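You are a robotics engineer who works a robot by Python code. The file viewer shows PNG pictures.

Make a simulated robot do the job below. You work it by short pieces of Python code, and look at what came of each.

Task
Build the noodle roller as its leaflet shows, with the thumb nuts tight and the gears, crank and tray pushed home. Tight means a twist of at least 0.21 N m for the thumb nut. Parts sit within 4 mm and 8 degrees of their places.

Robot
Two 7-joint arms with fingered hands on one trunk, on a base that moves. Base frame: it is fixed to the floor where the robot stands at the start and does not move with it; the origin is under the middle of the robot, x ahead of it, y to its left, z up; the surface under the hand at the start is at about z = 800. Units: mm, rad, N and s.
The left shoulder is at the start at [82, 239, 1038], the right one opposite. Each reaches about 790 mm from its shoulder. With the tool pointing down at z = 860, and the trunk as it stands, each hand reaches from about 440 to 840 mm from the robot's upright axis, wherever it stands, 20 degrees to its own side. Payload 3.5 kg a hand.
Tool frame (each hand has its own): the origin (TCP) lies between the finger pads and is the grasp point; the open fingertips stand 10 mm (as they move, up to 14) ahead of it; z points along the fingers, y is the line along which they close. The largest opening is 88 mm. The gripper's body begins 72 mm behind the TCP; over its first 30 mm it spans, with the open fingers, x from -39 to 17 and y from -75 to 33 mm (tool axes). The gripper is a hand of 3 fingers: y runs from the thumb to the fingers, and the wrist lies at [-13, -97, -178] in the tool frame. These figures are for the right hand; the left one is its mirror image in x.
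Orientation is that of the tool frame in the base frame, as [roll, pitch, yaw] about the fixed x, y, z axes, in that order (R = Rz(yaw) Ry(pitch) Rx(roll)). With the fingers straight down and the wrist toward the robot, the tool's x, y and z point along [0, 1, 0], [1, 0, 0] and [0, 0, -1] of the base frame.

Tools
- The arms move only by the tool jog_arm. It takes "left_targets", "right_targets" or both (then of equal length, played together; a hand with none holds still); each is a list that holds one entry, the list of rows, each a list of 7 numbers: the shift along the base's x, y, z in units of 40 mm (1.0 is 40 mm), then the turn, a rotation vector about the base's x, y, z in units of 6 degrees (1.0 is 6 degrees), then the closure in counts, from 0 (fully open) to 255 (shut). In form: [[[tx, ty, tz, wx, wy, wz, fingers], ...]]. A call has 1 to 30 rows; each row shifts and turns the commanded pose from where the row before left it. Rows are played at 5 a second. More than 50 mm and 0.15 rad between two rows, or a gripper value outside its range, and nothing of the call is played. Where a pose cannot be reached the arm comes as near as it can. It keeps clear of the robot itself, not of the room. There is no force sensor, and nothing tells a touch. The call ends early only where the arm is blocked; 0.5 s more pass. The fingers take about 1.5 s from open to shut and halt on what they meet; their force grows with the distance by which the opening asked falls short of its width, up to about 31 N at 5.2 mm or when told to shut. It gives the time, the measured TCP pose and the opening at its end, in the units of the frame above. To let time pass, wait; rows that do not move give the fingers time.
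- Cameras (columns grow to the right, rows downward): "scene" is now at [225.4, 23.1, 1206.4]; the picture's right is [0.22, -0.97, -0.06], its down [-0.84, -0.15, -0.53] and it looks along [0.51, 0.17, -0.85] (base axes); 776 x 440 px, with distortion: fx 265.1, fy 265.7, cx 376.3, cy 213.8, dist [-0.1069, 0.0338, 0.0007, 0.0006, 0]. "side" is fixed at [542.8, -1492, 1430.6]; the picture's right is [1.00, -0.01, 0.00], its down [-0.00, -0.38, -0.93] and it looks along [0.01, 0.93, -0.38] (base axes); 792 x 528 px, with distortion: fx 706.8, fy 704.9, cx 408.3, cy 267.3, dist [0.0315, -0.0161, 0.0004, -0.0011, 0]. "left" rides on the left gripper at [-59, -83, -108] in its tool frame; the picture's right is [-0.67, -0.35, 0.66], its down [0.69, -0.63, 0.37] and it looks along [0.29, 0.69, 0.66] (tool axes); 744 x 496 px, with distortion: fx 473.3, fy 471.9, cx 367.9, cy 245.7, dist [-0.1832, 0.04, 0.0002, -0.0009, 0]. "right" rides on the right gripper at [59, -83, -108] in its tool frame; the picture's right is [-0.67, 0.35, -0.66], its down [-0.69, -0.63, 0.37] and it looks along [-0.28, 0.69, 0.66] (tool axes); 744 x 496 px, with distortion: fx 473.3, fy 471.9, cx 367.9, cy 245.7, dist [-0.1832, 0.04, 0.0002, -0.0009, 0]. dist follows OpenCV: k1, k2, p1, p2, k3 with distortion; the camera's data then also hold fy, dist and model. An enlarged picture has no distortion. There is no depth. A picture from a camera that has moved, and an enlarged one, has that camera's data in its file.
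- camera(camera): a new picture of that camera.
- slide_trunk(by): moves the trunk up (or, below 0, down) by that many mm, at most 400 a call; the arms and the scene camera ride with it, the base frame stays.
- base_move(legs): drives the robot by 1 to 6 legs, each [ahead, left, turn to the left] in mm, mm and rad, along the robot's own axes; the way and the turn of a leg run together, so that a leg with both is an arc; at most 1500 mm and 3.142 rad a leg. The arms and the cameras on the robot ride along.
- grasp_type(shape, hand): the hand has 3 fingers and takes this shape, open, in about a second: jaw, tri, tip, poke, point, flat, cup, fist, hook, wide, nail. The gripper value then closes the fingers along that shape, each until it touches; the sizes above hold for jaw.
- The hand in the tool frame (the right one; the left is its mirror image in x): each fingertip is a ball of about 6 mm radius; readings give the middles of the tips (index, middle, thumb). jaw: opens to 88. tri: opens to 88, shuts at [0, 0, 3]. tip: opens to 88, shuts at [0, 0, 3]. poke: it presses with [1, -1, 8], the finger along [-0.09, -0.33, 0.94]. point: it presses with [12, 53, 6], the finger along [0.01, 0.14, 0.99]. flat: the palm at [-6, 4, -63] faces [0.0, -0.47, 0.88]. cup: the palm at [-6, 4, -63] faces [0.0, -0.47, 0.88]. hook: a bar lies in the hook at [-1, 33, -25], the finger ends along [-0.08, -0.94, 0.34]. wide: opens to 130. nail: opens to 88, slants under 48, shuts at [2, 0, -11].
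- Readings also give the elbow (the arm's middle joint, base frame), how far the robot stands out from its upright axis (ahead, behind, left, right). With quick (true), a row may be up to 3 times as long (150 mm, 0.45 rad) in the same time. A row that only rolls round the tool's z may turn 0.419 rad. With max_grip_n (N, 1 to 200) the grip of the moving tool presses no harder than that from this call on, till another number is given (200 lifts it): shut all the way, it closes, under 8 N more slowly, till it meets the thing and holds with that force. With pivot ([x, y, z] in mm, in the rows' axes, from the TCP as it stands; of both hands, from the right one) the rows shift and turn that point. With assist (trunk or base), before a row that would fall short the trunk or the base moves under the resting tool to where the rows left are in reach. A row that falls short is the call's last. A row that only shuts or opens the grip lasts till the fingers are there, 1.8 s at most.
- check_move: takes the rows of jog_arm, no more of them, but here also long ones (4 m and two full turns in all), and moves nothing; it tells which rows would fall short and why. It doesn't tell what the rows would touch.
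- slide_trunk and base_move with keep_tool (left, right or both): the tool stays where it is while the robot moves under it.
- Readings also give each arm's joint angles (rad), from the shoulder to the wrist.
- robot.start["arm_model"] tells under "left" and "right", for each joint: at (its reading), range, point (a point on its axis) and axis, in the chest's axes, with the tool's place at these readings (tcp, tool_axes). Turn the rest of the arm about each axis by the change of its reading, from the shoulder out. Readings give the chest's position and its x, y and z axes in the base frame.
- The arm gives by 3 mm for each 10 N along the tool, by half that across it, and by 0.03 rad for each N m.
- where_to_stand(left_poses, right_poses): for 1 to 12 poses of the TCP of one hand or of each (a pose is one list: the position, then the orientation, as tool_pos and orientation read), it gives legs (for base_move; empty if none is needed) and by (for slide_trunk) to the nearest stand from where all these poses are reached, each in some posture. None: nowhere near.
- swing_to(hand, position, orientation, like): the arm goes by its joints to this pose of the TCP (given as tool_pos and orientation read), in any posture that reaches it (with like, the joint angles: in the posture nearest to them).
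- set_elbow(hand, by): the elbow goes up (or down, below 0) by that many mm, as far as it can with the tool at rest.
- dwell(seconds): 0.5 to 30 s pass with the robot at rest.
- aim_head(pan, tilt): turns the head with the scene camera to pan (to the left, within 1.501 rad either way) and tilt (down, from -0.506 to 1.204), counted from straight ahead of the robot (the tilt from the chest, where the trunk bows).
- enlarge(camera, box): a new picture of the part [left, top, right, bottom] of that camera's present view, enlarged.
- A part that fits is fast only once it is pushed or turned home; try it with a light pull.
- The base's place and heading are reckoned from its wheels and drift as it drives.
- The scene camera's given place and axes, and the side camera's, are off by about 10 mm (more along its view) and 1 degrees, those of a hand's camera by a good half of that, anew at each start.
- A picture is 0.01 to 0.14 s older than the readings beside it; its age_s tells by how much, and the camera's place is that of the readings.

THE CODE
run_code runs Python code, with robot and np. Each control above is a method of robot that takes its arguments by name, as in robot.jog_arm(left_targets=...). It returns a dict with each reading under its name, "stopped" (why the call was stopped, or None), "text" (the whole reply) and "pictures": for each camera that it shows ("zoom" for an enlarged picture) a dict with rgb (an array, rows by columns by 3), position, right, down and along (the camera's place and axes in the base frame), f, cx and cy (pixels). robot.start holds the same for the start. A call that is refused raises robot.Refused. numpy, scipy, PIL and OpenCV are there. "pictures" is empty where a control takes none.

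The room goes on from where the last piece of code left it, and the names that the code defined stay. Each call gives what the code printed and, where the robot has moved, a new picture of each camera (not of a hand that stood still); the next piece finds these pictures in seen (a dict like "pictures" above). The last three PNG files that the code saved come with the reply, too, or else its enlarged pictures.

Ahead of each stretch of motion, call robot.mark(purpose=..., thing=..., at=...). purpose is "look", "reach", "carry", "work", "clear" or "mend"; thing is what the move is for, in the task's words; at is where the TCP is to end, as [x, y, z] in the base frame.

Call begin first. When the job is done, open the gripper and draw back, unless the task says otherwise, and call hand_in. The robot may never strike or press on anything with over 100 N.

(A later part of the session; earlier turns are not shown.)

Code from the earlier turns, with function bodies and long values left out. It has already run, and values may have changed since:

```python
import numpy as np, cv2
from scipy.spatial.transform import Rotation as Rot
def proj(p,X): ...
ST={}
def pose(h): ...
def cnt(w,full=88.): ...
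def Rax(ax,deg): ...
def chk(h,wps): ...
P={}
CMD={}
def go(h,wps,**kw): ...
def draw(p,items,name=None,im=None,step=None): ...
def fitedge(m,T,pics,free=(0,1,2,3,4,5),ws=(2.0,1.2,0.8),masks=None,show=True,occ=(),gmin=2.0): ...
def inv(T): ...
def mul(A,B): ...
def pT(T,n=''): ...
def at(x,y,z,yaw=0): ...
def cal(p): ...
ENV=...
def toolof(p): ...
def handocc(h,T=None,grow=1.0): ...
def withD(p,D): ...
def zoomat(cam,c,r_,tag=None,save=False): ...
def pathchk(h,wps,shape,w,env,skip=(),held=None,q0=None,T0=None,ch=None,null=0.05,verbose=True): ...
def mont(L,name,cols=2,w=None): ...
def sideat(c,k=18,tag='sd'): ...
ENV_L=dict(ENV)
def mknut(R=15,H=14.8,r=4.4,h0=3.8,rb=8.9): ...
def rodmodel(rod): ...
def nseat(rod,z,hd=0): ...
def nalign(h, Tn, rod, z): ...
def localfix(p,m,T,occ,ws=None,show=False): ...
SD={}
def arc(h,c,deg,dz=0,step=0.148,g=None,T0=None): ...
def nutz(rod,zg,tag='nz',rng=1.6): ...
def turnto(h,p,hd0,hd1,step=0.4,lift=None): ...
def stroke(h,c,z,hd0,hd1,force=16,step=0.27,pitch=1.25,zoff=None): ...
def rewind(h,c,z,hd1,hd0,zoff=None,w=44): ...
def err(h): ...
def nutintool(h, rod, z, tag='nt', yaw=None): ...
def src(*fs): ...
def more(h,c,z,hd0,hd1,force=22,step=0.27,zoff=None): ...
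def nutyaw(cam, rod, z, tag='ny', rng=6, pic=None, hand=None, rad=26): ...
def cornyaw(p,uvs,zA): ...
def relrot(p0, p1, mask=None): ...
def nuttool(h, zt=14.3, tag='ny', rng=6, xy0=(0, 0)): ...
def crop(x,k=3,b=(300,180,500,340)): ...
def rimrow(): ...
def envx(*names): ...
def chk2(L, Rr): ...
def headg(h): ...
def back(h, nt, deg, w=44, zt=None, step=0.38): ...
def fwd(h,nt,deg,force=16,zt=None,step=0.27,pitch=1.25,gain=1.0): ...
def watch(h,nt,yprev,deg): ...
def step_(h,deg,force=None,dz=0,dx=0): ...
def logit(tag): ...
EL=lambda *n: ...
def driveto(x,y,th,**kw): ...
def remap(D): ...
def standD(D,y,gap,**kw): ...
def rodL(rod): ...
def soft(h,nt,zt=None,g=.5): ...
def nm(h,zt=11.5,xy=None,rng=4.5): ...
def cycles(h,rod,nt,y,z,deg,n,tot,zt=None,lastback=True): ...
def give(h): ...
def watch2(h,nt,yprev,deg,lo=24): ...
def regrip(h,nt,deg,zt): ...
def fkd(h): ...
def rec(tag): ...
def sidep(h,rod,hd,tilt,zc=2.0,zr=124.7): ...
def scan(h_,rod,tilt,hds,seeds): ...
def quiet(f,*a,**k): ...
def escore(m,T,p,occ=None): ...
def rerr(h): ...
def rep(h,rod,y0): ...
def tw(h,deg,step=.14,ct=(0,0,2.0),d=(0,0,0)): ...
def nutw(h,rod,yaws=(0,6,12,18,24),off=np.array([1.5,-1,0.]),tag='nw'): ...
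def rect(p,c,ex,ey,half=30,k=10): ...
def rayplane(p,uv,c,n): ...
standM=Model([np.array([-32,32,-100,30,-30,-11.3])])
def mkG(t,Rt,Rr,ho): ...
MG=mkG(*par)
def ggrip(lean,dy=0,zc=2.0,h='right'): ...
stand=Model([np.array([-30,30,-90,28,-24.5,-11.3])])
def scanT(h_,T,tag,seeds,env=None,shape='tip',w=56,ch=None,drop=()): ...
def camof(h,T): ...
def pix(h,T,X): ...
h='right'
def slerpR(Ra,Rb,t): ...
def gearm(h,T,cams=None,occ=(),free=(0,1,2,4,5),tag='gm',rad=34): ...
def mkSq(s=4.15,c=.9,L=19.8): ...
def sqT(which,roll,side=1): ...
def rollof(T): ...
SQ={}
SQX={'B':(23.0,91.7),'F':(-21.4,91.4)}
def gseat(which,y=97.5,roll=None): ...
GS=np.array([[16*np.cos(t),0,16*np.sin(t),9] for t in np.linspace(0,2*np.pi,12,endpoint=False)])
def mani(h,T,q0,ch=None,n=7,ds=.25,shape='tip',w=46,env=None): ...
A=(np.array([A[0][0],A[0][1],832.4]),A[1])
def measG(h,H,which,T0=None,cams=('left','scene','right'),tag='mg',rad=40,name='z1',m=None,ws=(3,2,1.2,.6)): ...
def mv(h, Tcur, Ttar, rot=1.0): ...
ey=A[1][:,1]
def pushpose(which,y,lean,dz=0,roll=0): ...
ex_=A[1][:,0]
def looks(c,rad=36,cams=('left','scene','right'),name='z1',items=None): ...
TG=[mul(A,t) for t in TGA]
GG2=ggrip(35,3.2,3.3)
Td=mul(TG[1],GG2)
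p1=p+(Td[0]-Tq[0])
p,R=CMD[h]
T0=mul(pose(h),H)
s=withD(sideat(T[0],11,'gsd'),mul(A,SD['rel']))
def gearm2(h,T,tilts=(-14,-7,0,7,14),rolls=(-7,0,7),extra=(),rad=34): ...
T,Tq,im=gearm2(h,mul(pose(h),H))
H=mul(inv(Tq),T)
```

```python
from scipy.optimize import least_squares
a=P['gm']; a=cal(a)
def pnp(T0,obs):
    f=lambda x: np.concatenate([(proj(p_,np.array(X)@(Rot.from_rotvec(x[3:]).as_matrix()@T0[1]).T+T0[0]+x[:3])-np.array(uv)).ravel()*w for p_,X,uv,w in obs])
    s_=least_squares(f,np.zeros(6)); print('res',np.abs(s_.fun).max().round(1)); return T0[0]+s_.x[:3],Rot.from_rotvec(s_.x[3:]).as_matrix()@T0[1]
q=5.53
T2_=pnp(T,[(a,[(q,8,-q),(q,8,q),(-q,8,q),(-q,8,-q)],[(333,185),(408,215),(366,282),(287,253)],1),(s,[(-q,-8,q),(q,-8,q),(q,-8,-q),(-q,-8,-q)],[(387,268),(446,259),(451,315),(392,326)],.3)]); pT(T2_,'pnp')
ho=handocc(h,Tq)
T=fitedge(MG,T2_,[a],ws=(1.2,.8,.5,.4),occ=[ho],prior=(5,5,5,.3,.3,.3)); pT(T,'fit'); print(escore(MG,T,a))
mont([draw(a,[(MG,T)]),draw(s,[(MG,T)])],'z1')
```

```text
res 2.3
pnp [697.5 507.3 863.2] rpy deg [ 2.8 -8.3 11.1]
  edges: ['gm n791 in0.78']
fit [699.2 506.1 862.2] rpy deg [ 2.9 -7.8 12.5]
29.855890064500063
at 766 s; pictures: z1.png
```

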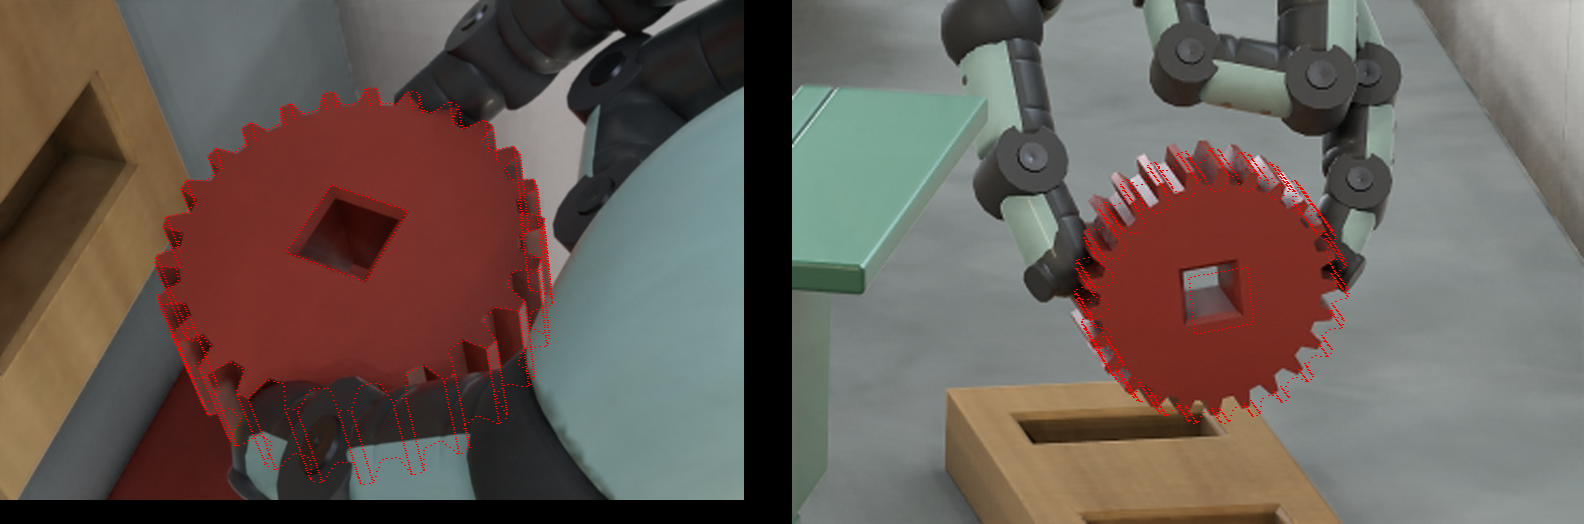

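```python
H=mul(inv(Tq),T); print('gear in tool',H[0].round(1),'tips in gear',((np.array(ST[h+'_fingertips'])-H[0])@H[1]).round(1).tolist())
ENV['gears']=(stand,TG[0]); ENV_L['gears']=(stand,ENV_L['gears'][1])
Th=mul(gseat('F',128),inv(H)); Th=(Th[0]+ex_*2.,Th[1]); p,R=CMD[h]
wps=[dict(p=[685,545,945],v=38),dict(p=[630,690,1020],R=slerpR(R,Th[1],.4),v=42),dict(p=[545,880,1022],R=slerpR(R,Th[1],.85),v=42),dict(p=Th[0]+[6,6,58],R=Th[1],v=35),dict(p=Th[0],v=20)]
pathchk(h,wps+[dict(p=Th[0]-ey*20)],'tip',46,ENV,held=(GS,H)); c_=chk(h,wps+[dict(p=Th[0]-ey*20)])
```

```text
gear in tool [-0.  -0.1  7.5] tips in gear [[22.8, 2.6, -0.4], [4.3, 28.8, 47.5], [-26.8, 3.9, 6.9]]
  wp 0 [685. 545. 945.] (55.7, 'gears', 'itip') (33.0, 'gears', 'part') m 0.11 e 0 [ 2.11  1.22 -2.04  1.34 -2.25  1.07 -2.89] [ 317.  502. 1170.]
  wp 1 [ 630.  690. 1020.] (59.5, 'asm', 'cam') (73.3, 'asm', 'part') m 0.04 e 0 [ 2.38  0.91 -2.12  1.32 -2.08  1.53 -2.96] [ 326.  600. 1232.]
  wp 2 [ 545.  880. 1022.] (40.6, 'asm', 'itip') (28.8, 'asm', 'part') m 0.02 e 11 [ 2.47  0.34 -2.2   0.95 -1.78  1.91 -2.98] [ 309.  769. 1227.]
  wp 3 [502. 955. 987.] (29.8, 'asm', 'itip') (20.4, 'asm', 'part') m 0.02 e 21 [ 2.43  0.06 -2.27  0.7  -1.66  2.05 -2.98] [ 289.  838. 1184.]
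  wp 4 [496. 949. 929.] (19.8, 'asm', 'itip') (15.1, 'asm', 'part') m 0.02 e 8 [ 2.35  0.11 -2.17  0.87 -1.73  1.93 -2.87] [ 306.  825. 1172.]
  wp 5 [494. 929. 929.] (-0.2, 'asm', 'itip') (-2.8, 'asm', 'part') m 0.21 e 0 [ 2.37  0.19 -2.15  1.01 -1.75  1.89 -2.79] [ 313.  805. 1187.]
right 8 rows: right hand would fall short: row 5, 6, 7 (row 5: joint 7 at its end (1 is at the shoulder); short by 5.0 mm and 0.0 rad; another posture of the arm reaches the last pose; with assist the robot looks for a place from which the rows are in reach)
right fingertips at the last pose, as now bent (base frame): [[513.0, 925.0, 919.0], [506.0, 951.0, 970.0], [467.0, 930.0, 937.0]]
at 766 s; pictures: scene, side
```

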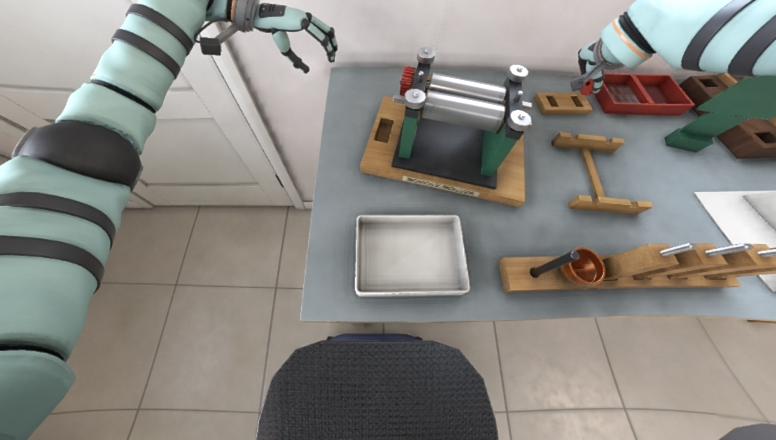

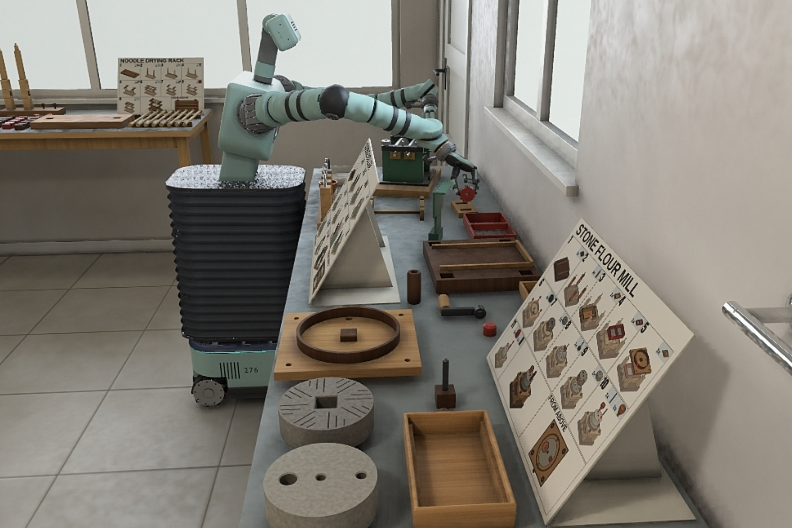

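```python
mani(h,Th,[2.35,.11,-2.17,.87,-1.73,1.93,-2.87],n=3)
Th0=mul(gseat('F',128,-5),inv(H))
for mid in (0.5,):
    wps=[dict(p=[685,545,945],v=38),dict(p=[630,690,1018],R=slerpR(R,Th0[1],.55),v=42),dict(p=[550,880,1018],R=Th0[1],v=42),dict(p=Th[0]+[8,3,52],R=slerpR(Th0[1],Th[1],.3),v=35),dict(p=Th[0]-ey*3,R=Th[1],v=16)]
    pathchk(h,wps+[dict(p=Th[0]-ey*20)],'tip',46,ENV,held=(GS,H),null=.15); c_=chk(h,wps+[dict(p=Th[0]-ey*20)])
```

```text
[ 2.26  0.16 -1.95  0.87 -2.05  2.09 -2.91] m 0.09 [ 321.  811. 1156.] [(19.8, 'asm', 'itip'), (110.7, 'table', 'itip')]
    [ 2.32  0.13 -2.08  0.87 -1.87  2.   -2.88] m 0.12 [ 313.  819. 1166.] [(19.8, 'asm', 'itip'), (110.7, 'table', 'itip')]
    [ 2.37  0.1  -2.21  0.87 -1.68  1.91 -2.86] m 0.14 [ 303.  828. 1174.] [(19.8, 'asm', 'itip'), (110.7, 'table', 'itip')]
    [ 2.41  0.06 -2.34  0.86 -1.5   1.83 -2.86] m 0.14 [ 292.  838. 1179.] [(19.8, 'asm', 'itip'), (110.7, 'table', 'itip')]
    [ 2.46  0.01 -2.48  0.86 -1.32  1.76 -2.88] m 0.08 [ 281.  848. 1183.] [(19.8, 'asm', 'itip'), (110.7, 'table', 'itip')]
  wp 0 [685. 545. 945.] (55.7, 'gears', 'itip') (33.0, 'gears', 'part') m 0.14 e 0 [ 2.15  1.2  -2.11  1.33 -2.21  1.03 -2.87] [ 317.  506. 1177.]
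  wp 1 [ 630.  690. 1018.] (54.6, 'asm', 'cam') (72.2, 'asm', 'part') m 0.15 e 0 [ 2.4   0.91 -2.15  1.4  -2.18  1.53 -2.78] [ 323.  599. 1236.]
  wp 2 [ 550.  880. 1018.] (44.5, 'asm', 'itip') (23.4, 'asm', 'part') m 0.24 e 0 [ 2.48  0.37 -2.13  1.13 -2.01  1.89 -2.73] [ 309.  761. 1234.]
  wp 3 [504. 952. 981.] (29.4, 'asm', 'itip') (17.3, 'asm', 'part') m 0.23 e 0 [ 2.44  0.15 -2.1   0.95 -1.93  1.99 -2.77] [ 295.  819. 1201.]
  wp 4 [495. 946. 929.] (16.8, 'asm', 'itip') (12.1, 'asm', 'part') m 0.13 e 0 [ 2.32  0.15 -2.08  0.89 -1.86  1.99 -2.87] [ 314.  816. 1168.]
  wp 5 [494. 929. 929.] (-0.2, 'asm', 'itip') (-2.8, 'asm', 'part') m 0.20 e 0 [ 2.33  0.22 -2.07  1.01 -1.87  1.96 -2.81] [ 320.  798. 1181.]
right 8 rows: every row is in reach
right fingertips at the last pose, as now bent (base frame): [[513.0, 925.0, 919.0], [506.0, 951.0, 970.0], [467.0, 930.0, 937.0]]
at 766 s; pictures: scene, side
```

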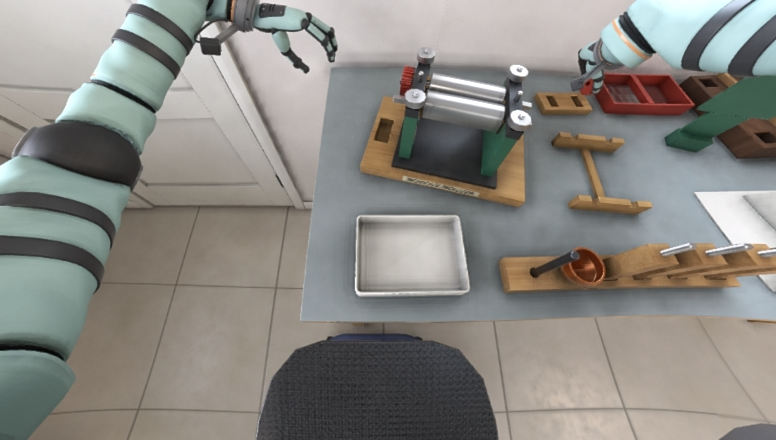

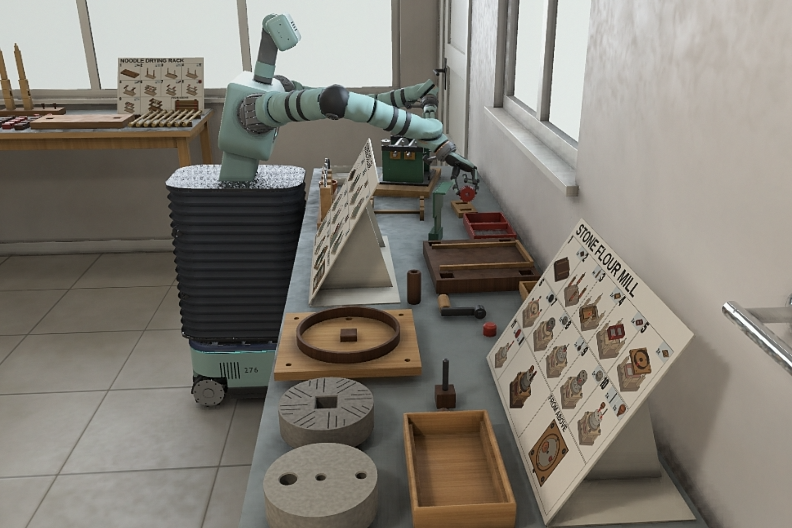

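```python
r=go(h,wps,quiet=True); print(r['stopped'],[k for k in r if 'reach' in k]); err(h)
T,Tq,im=gearm(h,mul(pose(h),H),free=(0,1,2,3,4,5)); H2=mul(inv(Tq),T); pT(mul(inv(H),H2),'slip'); H=H2; mont([im],'z2')
T=measG(h,H,'F',cams=('left','scene'))
```

```text
None []
   t 771.3 meas-cmd [ 0.3 -1.2 -1.2] [-0.15 -0.03 -0.19] tips [[0.8, 22.5, 3.6], [-7.5, -1.5, -50.4], [0.4, -26.2, 2.7]] q [ 2.26  0.2  -1.91  0.93 -2.1   2.11 -2.89]
  edges: ['gm n830 in0.72']
slip [ 0.1  0.9 -0.4] rpy deg [ 1.2 -1.4 -1.4]
  edges: ['mgleft n922 in0.71', 'mgscene n723 in0.49']
   gear rel. shaft [ -0.01 125.24  -0.75] rot [ 1.  -1.7 -1.3] inner face 117.2
at 771 s; pictures: scene, right, side, z2.png, z1.png
```

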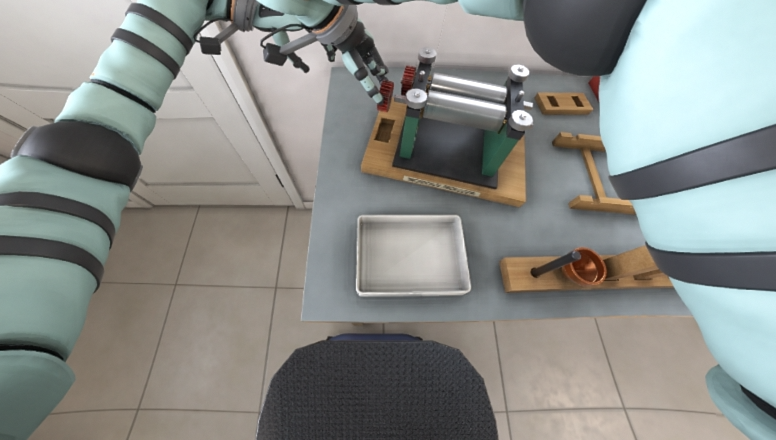

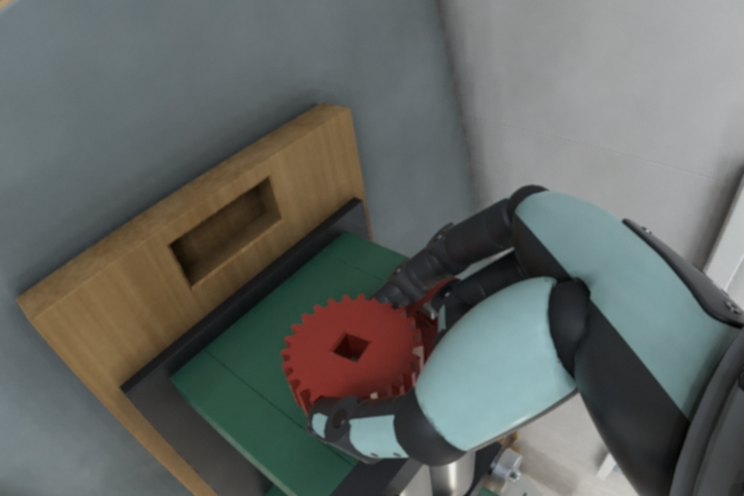

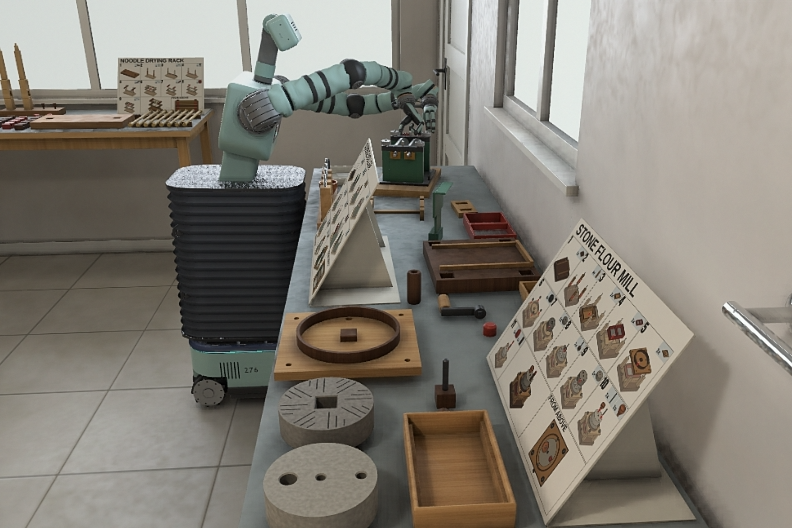

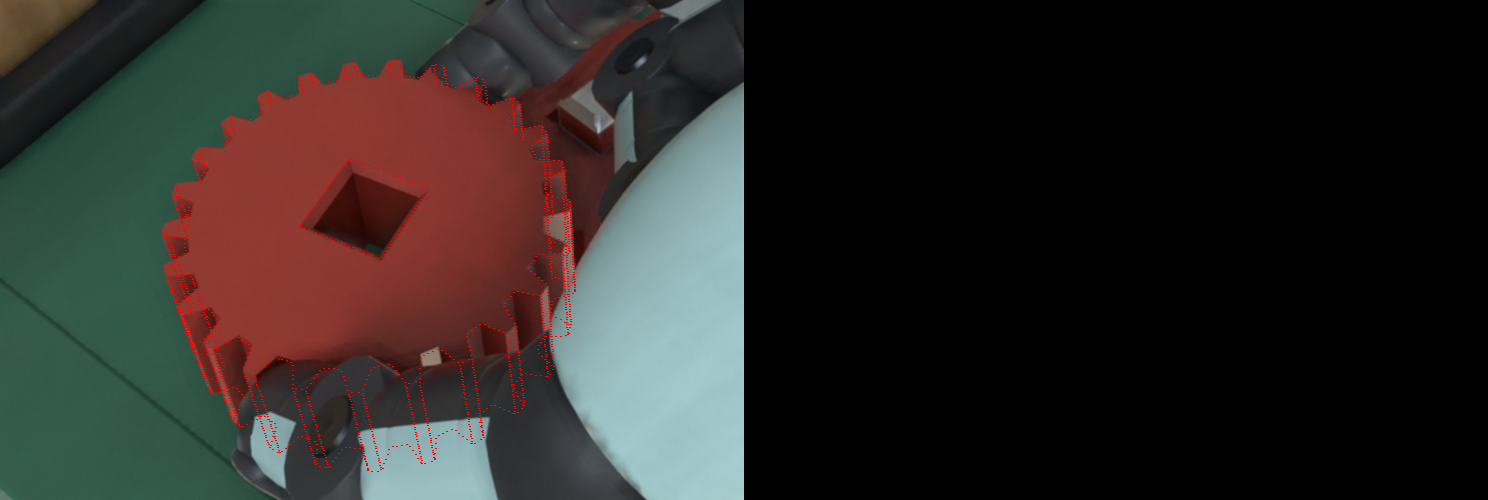

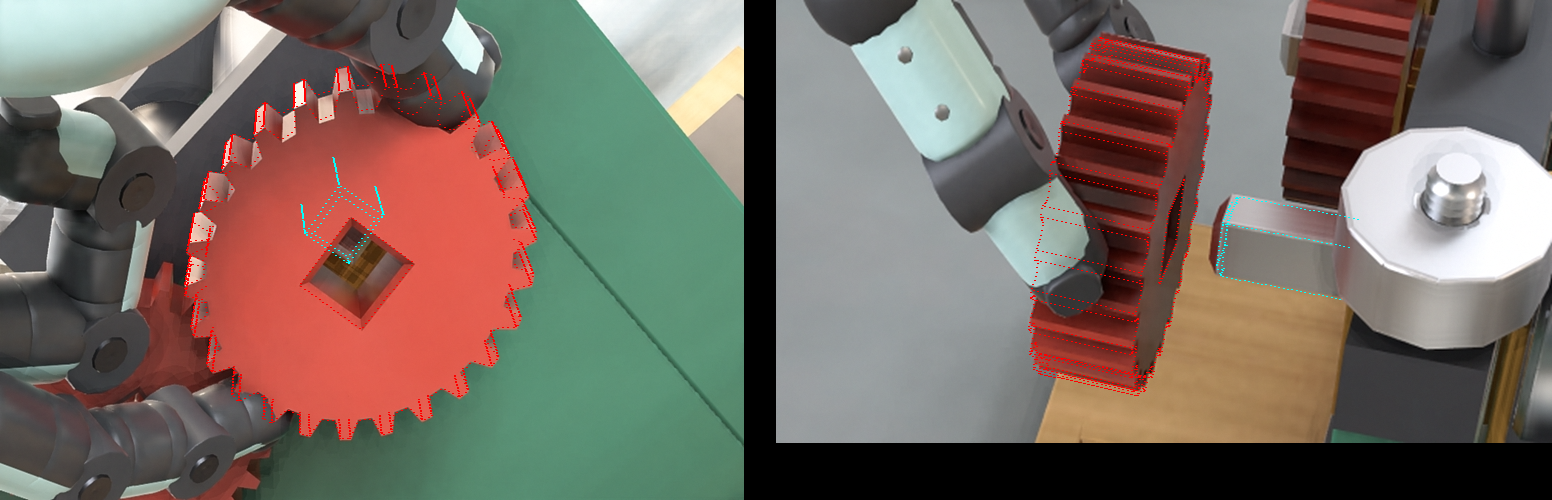

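```python
w1=mv(h,T,gseat('F',120.5),rot=.8); w2=mv(h,T,gseat('F',110.3),rot=.8); pm0=pose(h)
r=go(h,[dict(w1,v=3),dict(p=w2['p'],v=2.5)],quiet=True); print(r['stopped'],[k for k in r if 'reach' in k]); err(h)
T=measG(h,H,'F',T0=mul(pose(h),mul(inv(pm0),T)),cams=('left','scene'))
z2=zoomat('right',T[0],36); z3=zoomat('scene',at(0,104,92)[0],26); mont([z2,z3],'z2')
```

```text
None []
   t 773.0 meas-cmd [-0.3 -1.2  1.1] [ 0.19 -0.09 -0.1 ] tips [[0.8, 22.5, 3.6], [-7.5, -1.5, -50.4], [0.4, -26.2, 2.7]] q [ 2.26  0.26 -1.9   1.03 -2.09  2.1  -2.88]
  edges: ['mgleft n933 in0.73', 'mgscene n684 in0.57']
   gear rel. shaft [ -0.96 110.17   0.11] rot [ 1.  -0.5 -0.4] inner face 102.2
at 773 s; pictures: scene, right, side, z1.png, z2.png
```

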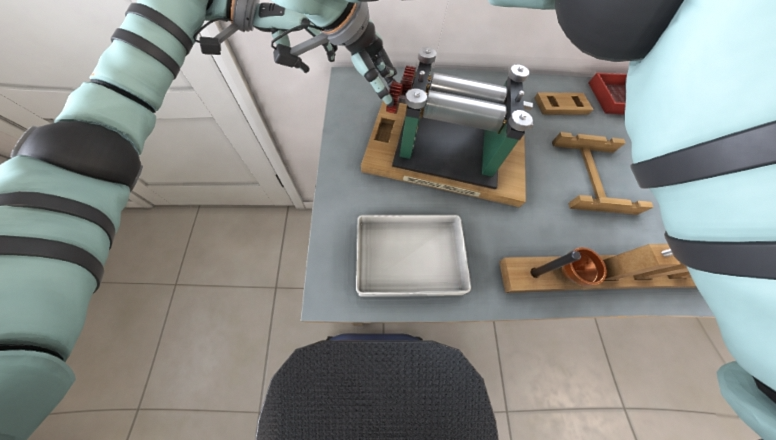

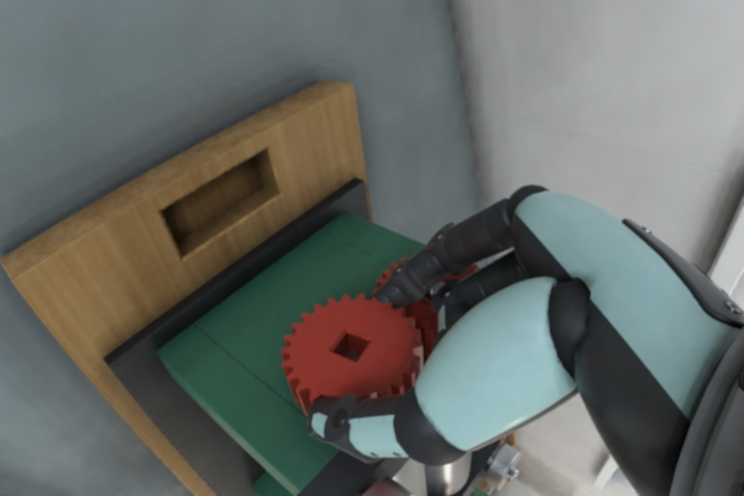

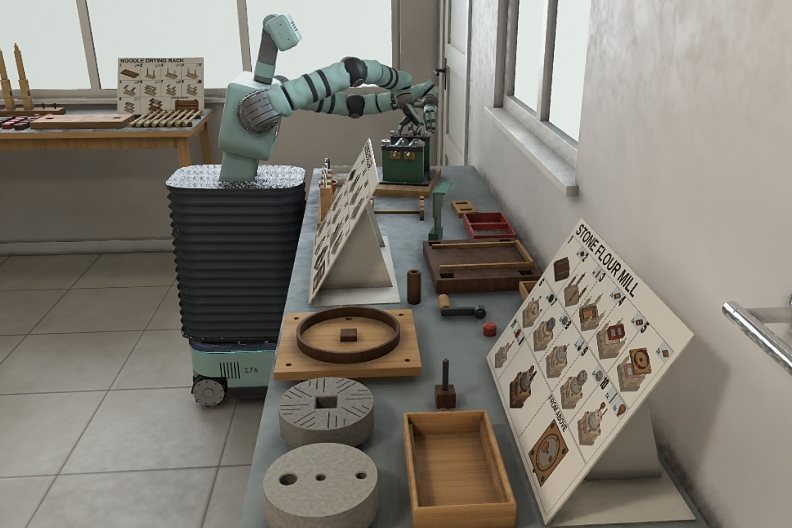

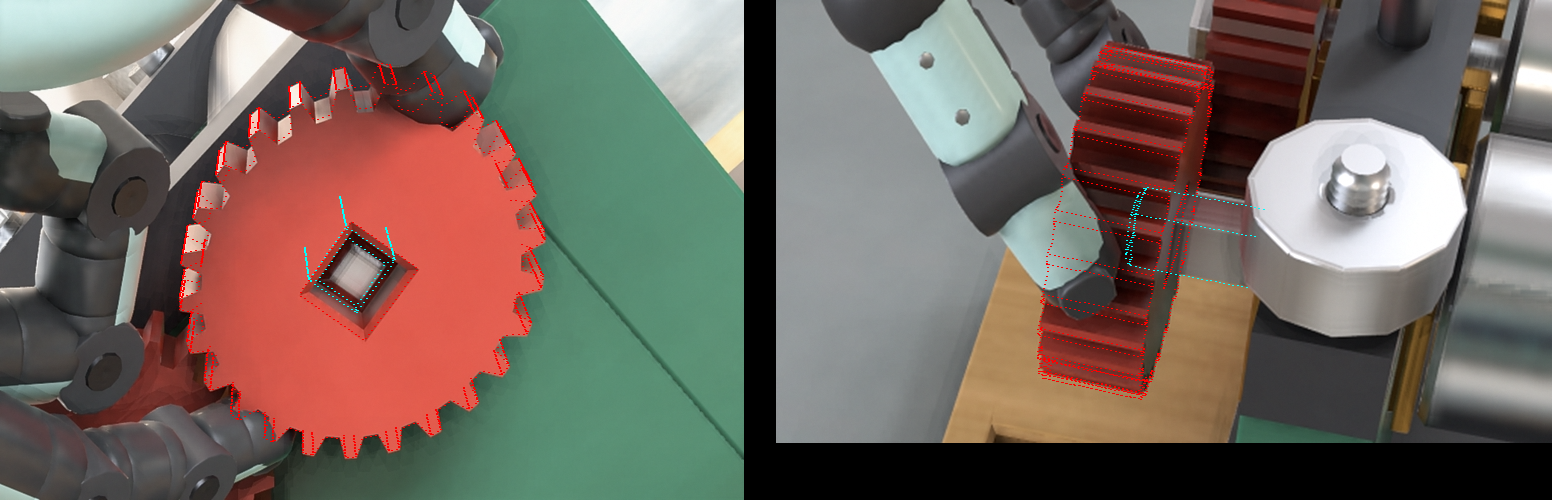

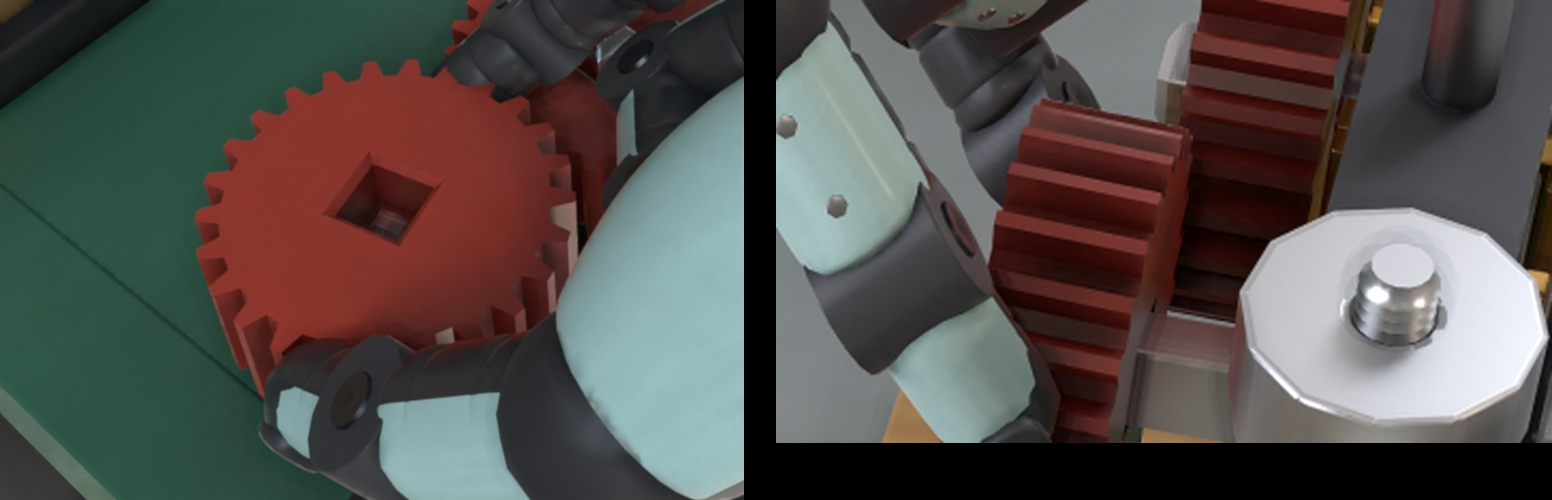

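```python
r=go(h,[dict(d=-ey*4+ex_*.4,v=2)],quiet=True); err(h)
T=measG(h,H,'F',T0=(T[0]-ey*3,T[1]),cams=('left','scene'),name='z2')
yF=mul(inv(A),T)[0][1]; p,R=CMD[h]; e0=pose(h)[0]-p; print(yF)
if yF<109.5:
    Tp=pushpose('F',yF+8+6+5,42,2.5,3)
    robot.mark(purpose='reach',thing='gear',at=[float(v) for v in Tp[0]])
    wps=[dict(g=cnt(51),gnow=True),dict(p=p+ey*17+[0,0,1],R=slerpR(R,Tp[1],.3),v=7),dict(p=Tp[0]+ex_*2.3,R=Tp[1],g=cnt(15),w=.1),dict(g=cnt(15))]
    c_=chk(h,wps)
    if 'every row' in c_['text']: r=go(h,wps,quiet=True); print(r['stopped'],[k for k in r if 'reach' in k]); err(h)
_=looks(at(-22,108,92)[0])
```

```text
t 774.0 meas-cmd [0.6 0.7 0.1] [ 0.19 -0.09 -0.1 ] tips [[0.8, 22.5, 3.6], [-7.5, -1.5, -50.4], [0.7, -25.1, 2.4]] q [ 2.26  0.28 -1.9   1.04 -2.09  2.09 -2.87]
  edges: ['mgleft n919 in0.72', 'mgscene n745 in0.48']
   gear rel. shaft [ -0.39 106.57   0.15] rot [1.8 0.6 0.3] inner face 98.6
106.572440610488
right 4 rows: every row is in reach
right fingertips at the last pose, as now bent (base frame): [[516.0, 941.0, 926.0], [496.0, 973.0, 972.0], [467.0, 946.0, 929.0]]
None []
   t 777.1 meas-cmd [ 0.6 -0.5  0.7] [-0.12  0.06 -0.26] tips [[1.0, 10.2, 3.4], [-6.1, -3.4, -40.3], [0.7, -14.0, 2.3]] q [ 2.33  0.18 -1.98  1.13 -2.23  2.09 -2.63]
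at 777 s; pictures: scene, right, side, z2.png, z1.png
```

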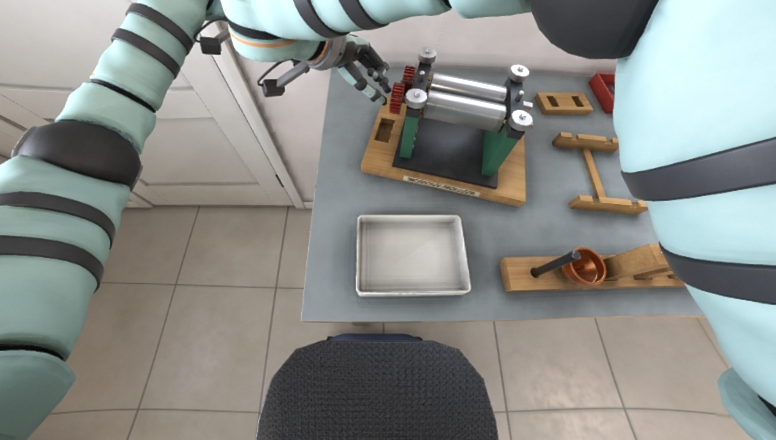

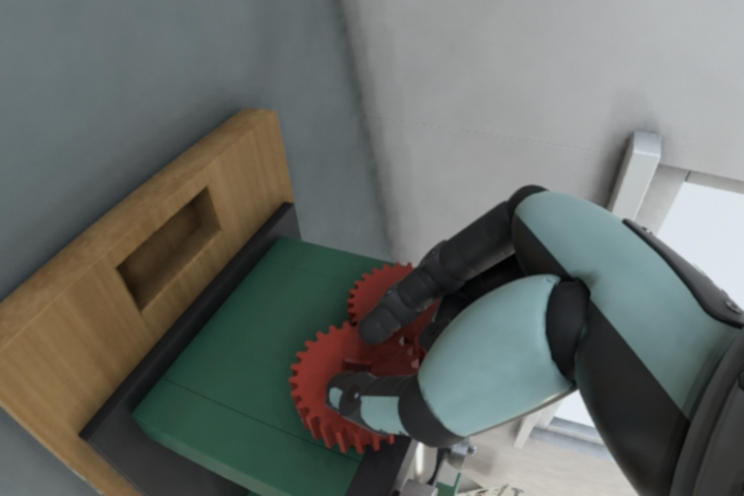

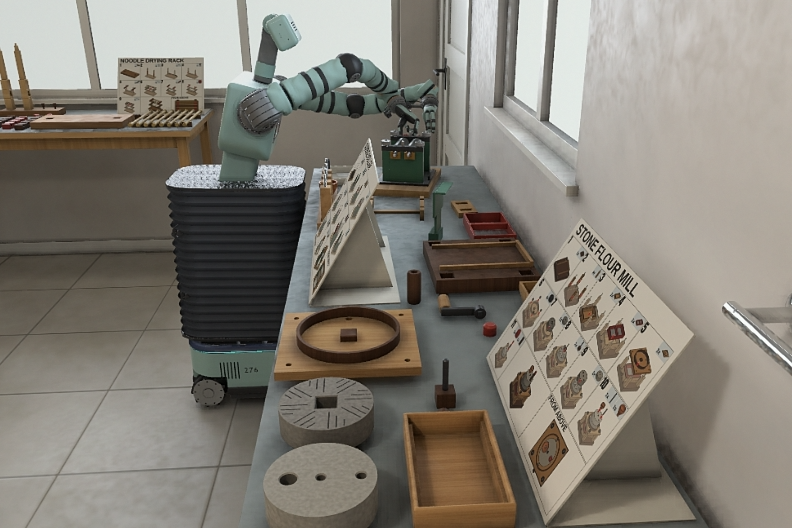

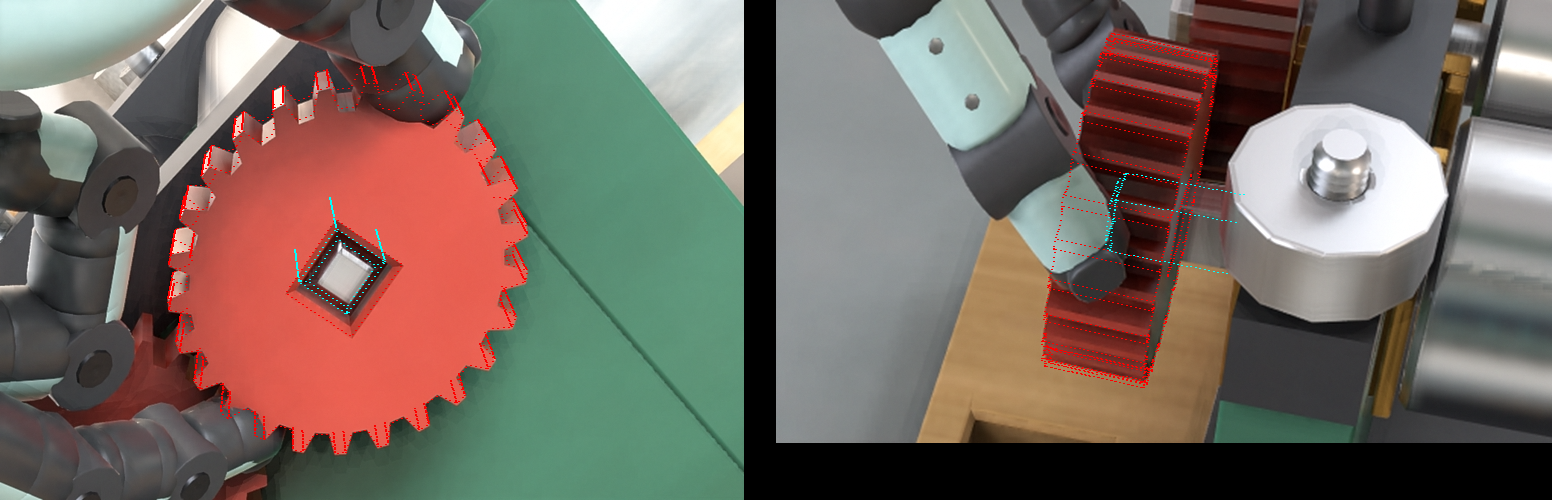

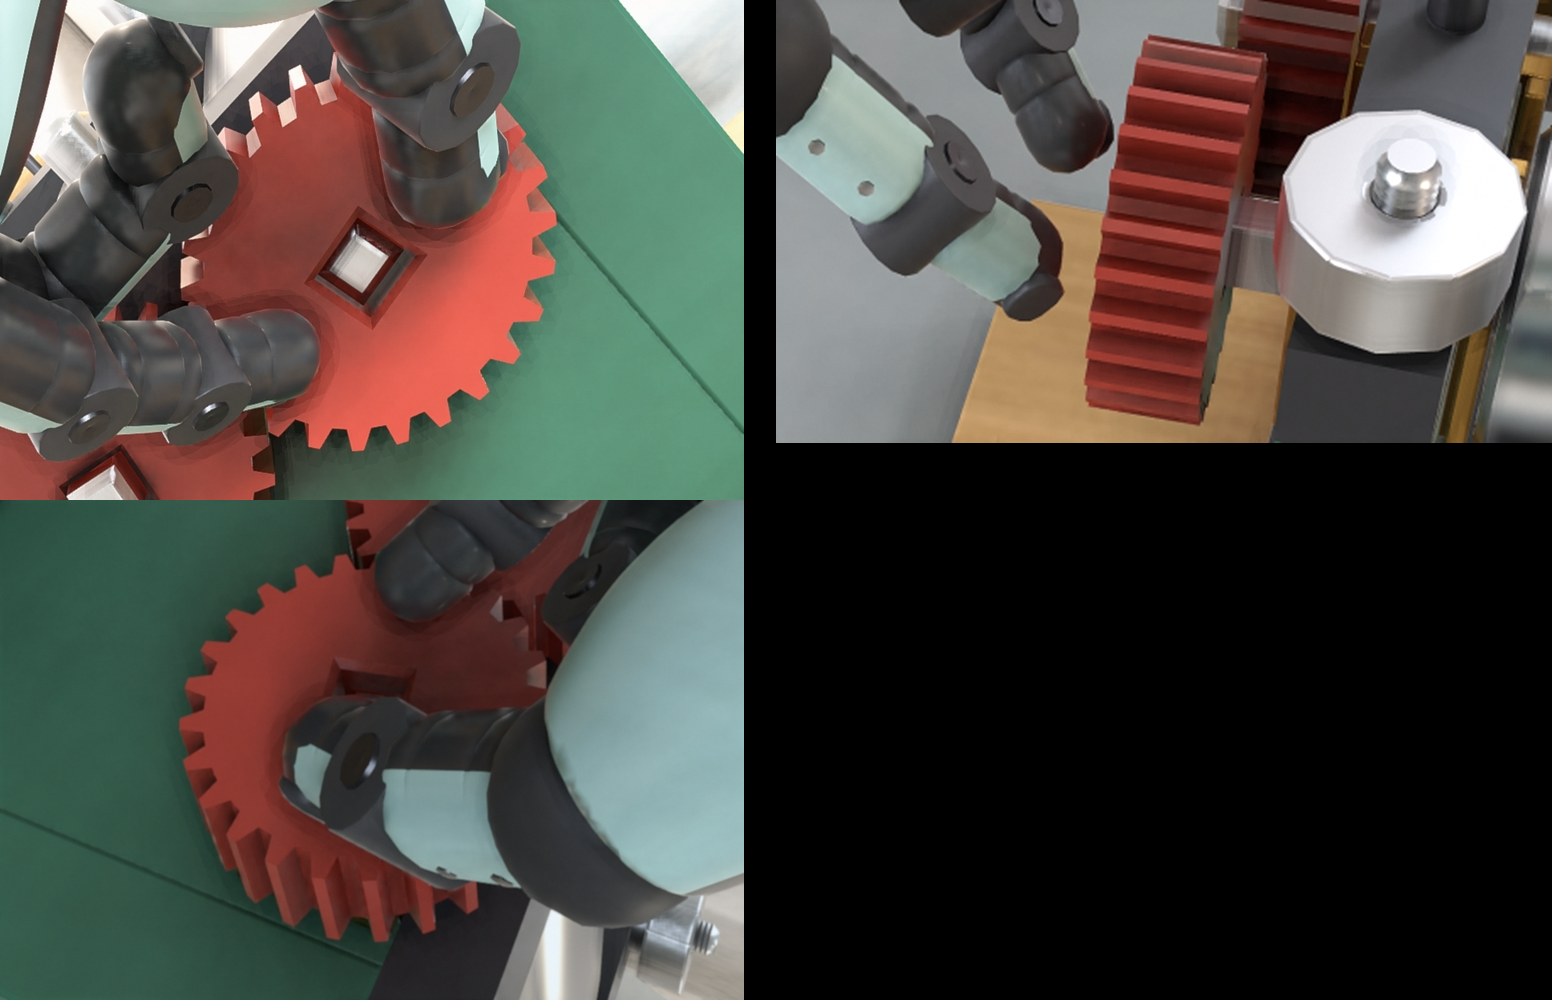

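```python
robot.mark(purpose='work',thing='gear',at=[float(v) for v in CMD[h][0]-ey*21])
pm0=pose(h)
r=go(h,[dict(d=-ey*5,v=5),dict(d=-ey*17,v=2.5)],quiet=True); print(r['stopped']); err(h); print('hand moved',((pose(h)[0]-pm0[0])@A[1]).round(1))
_=looks(at(0,100,92)[0],rad=42)
```

```text
None
   t 779.2 meas-cmd [1.8 5.3 1.4] [0.05 0.05 0.25] tips [[1.5, 13.1, 2.8], [-7.0, -3.2, -38.6], [2.2, -13.5, 2.9]] q [ 2.32  0.26 -1.96  1.25 -2.27  2.09 -2.58]
hand moved [  0.5 -16.1   0.7]
at 779 s; pictures: scene, right, side, z1.png
```

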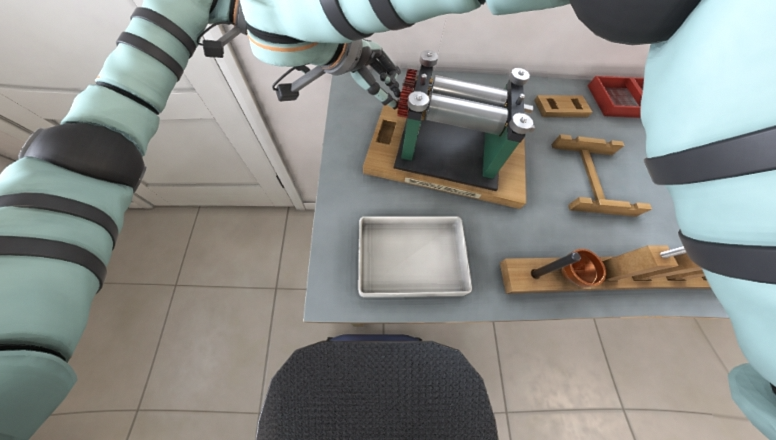

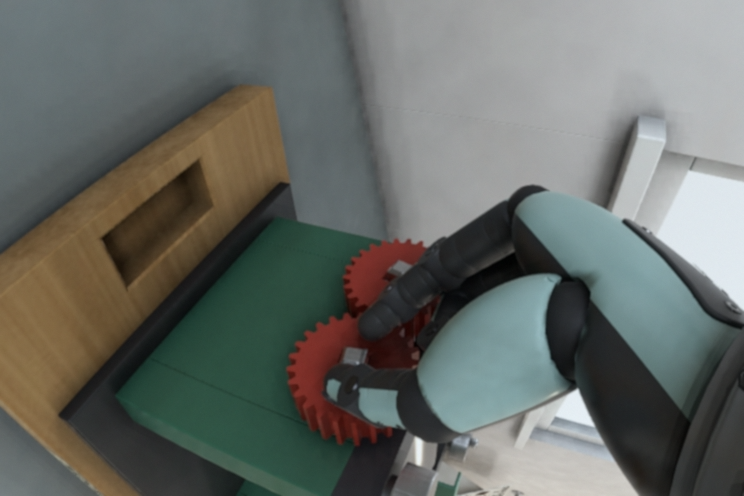

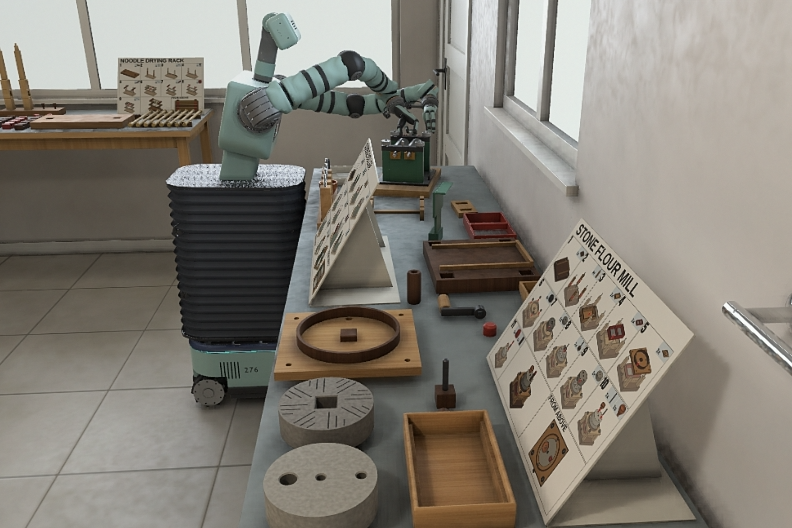

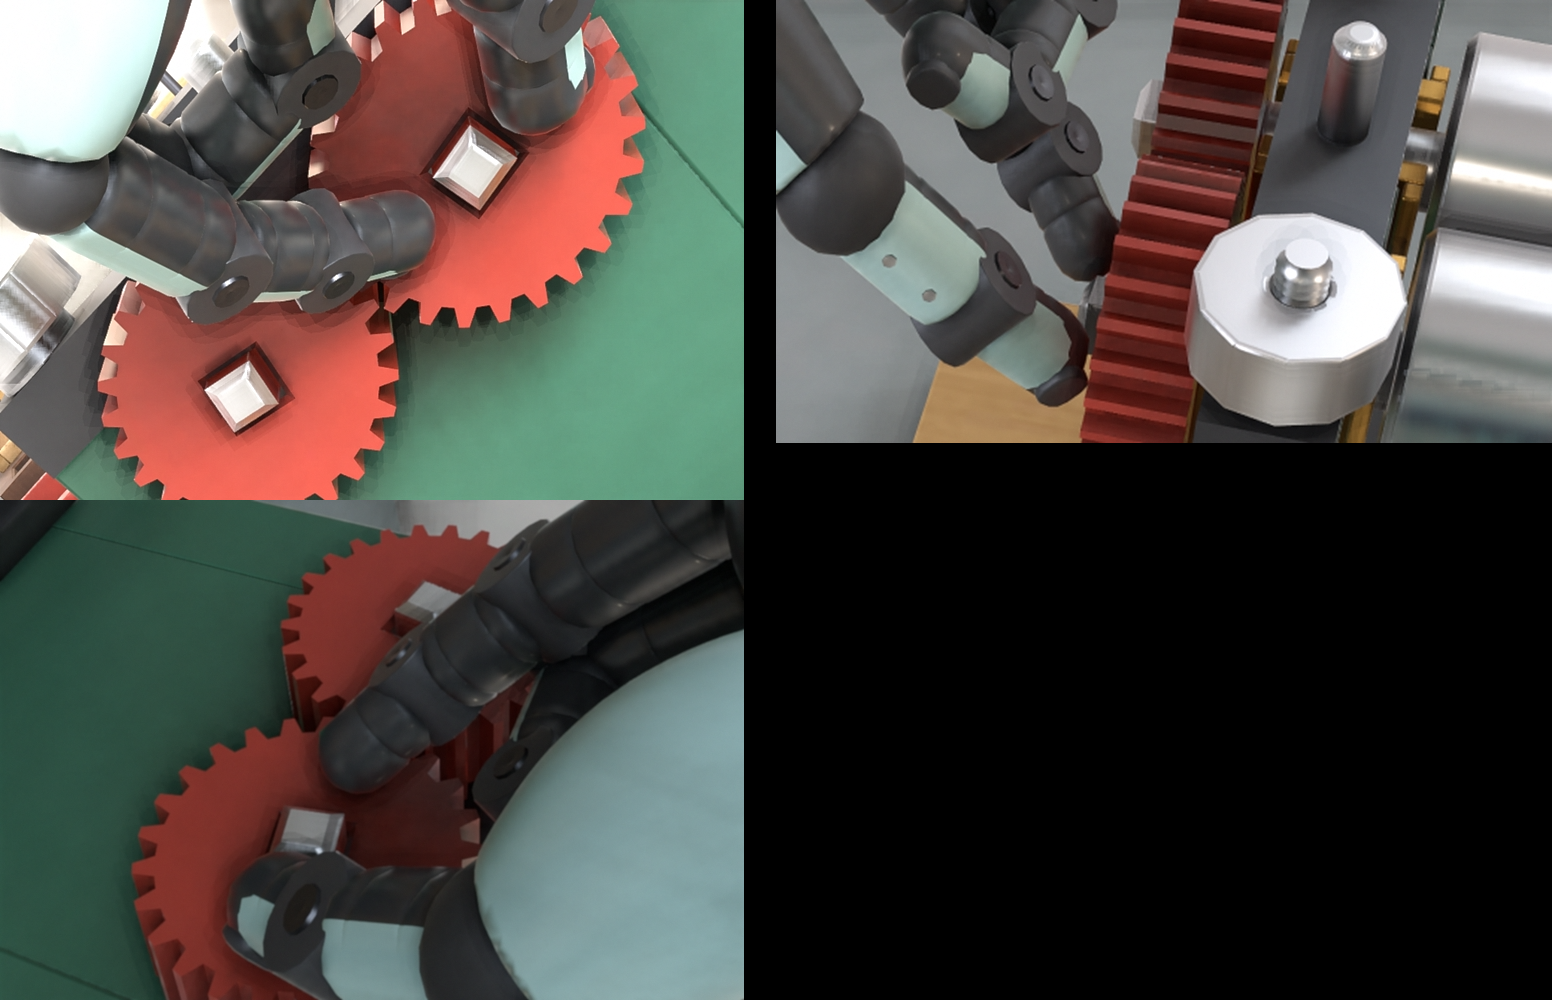

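```python
p,R=CMD[h]; pB=p+ex_*46.5+[0,0,.3]
wps=[dict(p=p-ey*2,v=2),dict(p=p+ey*17,v=9),dict(p=pB+ey*17,v=20),dict(p=pB+ey*10,v=5),dict(p=pB-ey*2,v=2.5)]
c_=chk(h,wps)
r=go(h,wps,quiet=True); print(r['stopped']); err(h)
_=looks(at(0,100,92)[0],rad=42)
```

```text
right 5 rows: every row is in reach
right fingertips at the last pose, as now bent (base frame): [[549.0, 909.0, 925.0], [537.0, 932.0, 963.0], [522.0, 912.0, 926.0]]
None
   t 782.5 meas-cmd [0.3 6.1 1.6] [-0.07  0.05  0.2 ] tips [[1.2, 13.0, 2.6], [-7.3, -2.8, -40.1], [2.2, -13.1, 1.1]] q [ 2.27  0.23 -2.    1.05 -2.25  2.   -2.69]
at 783 s; pictures: scene, right, side, z1.png
```

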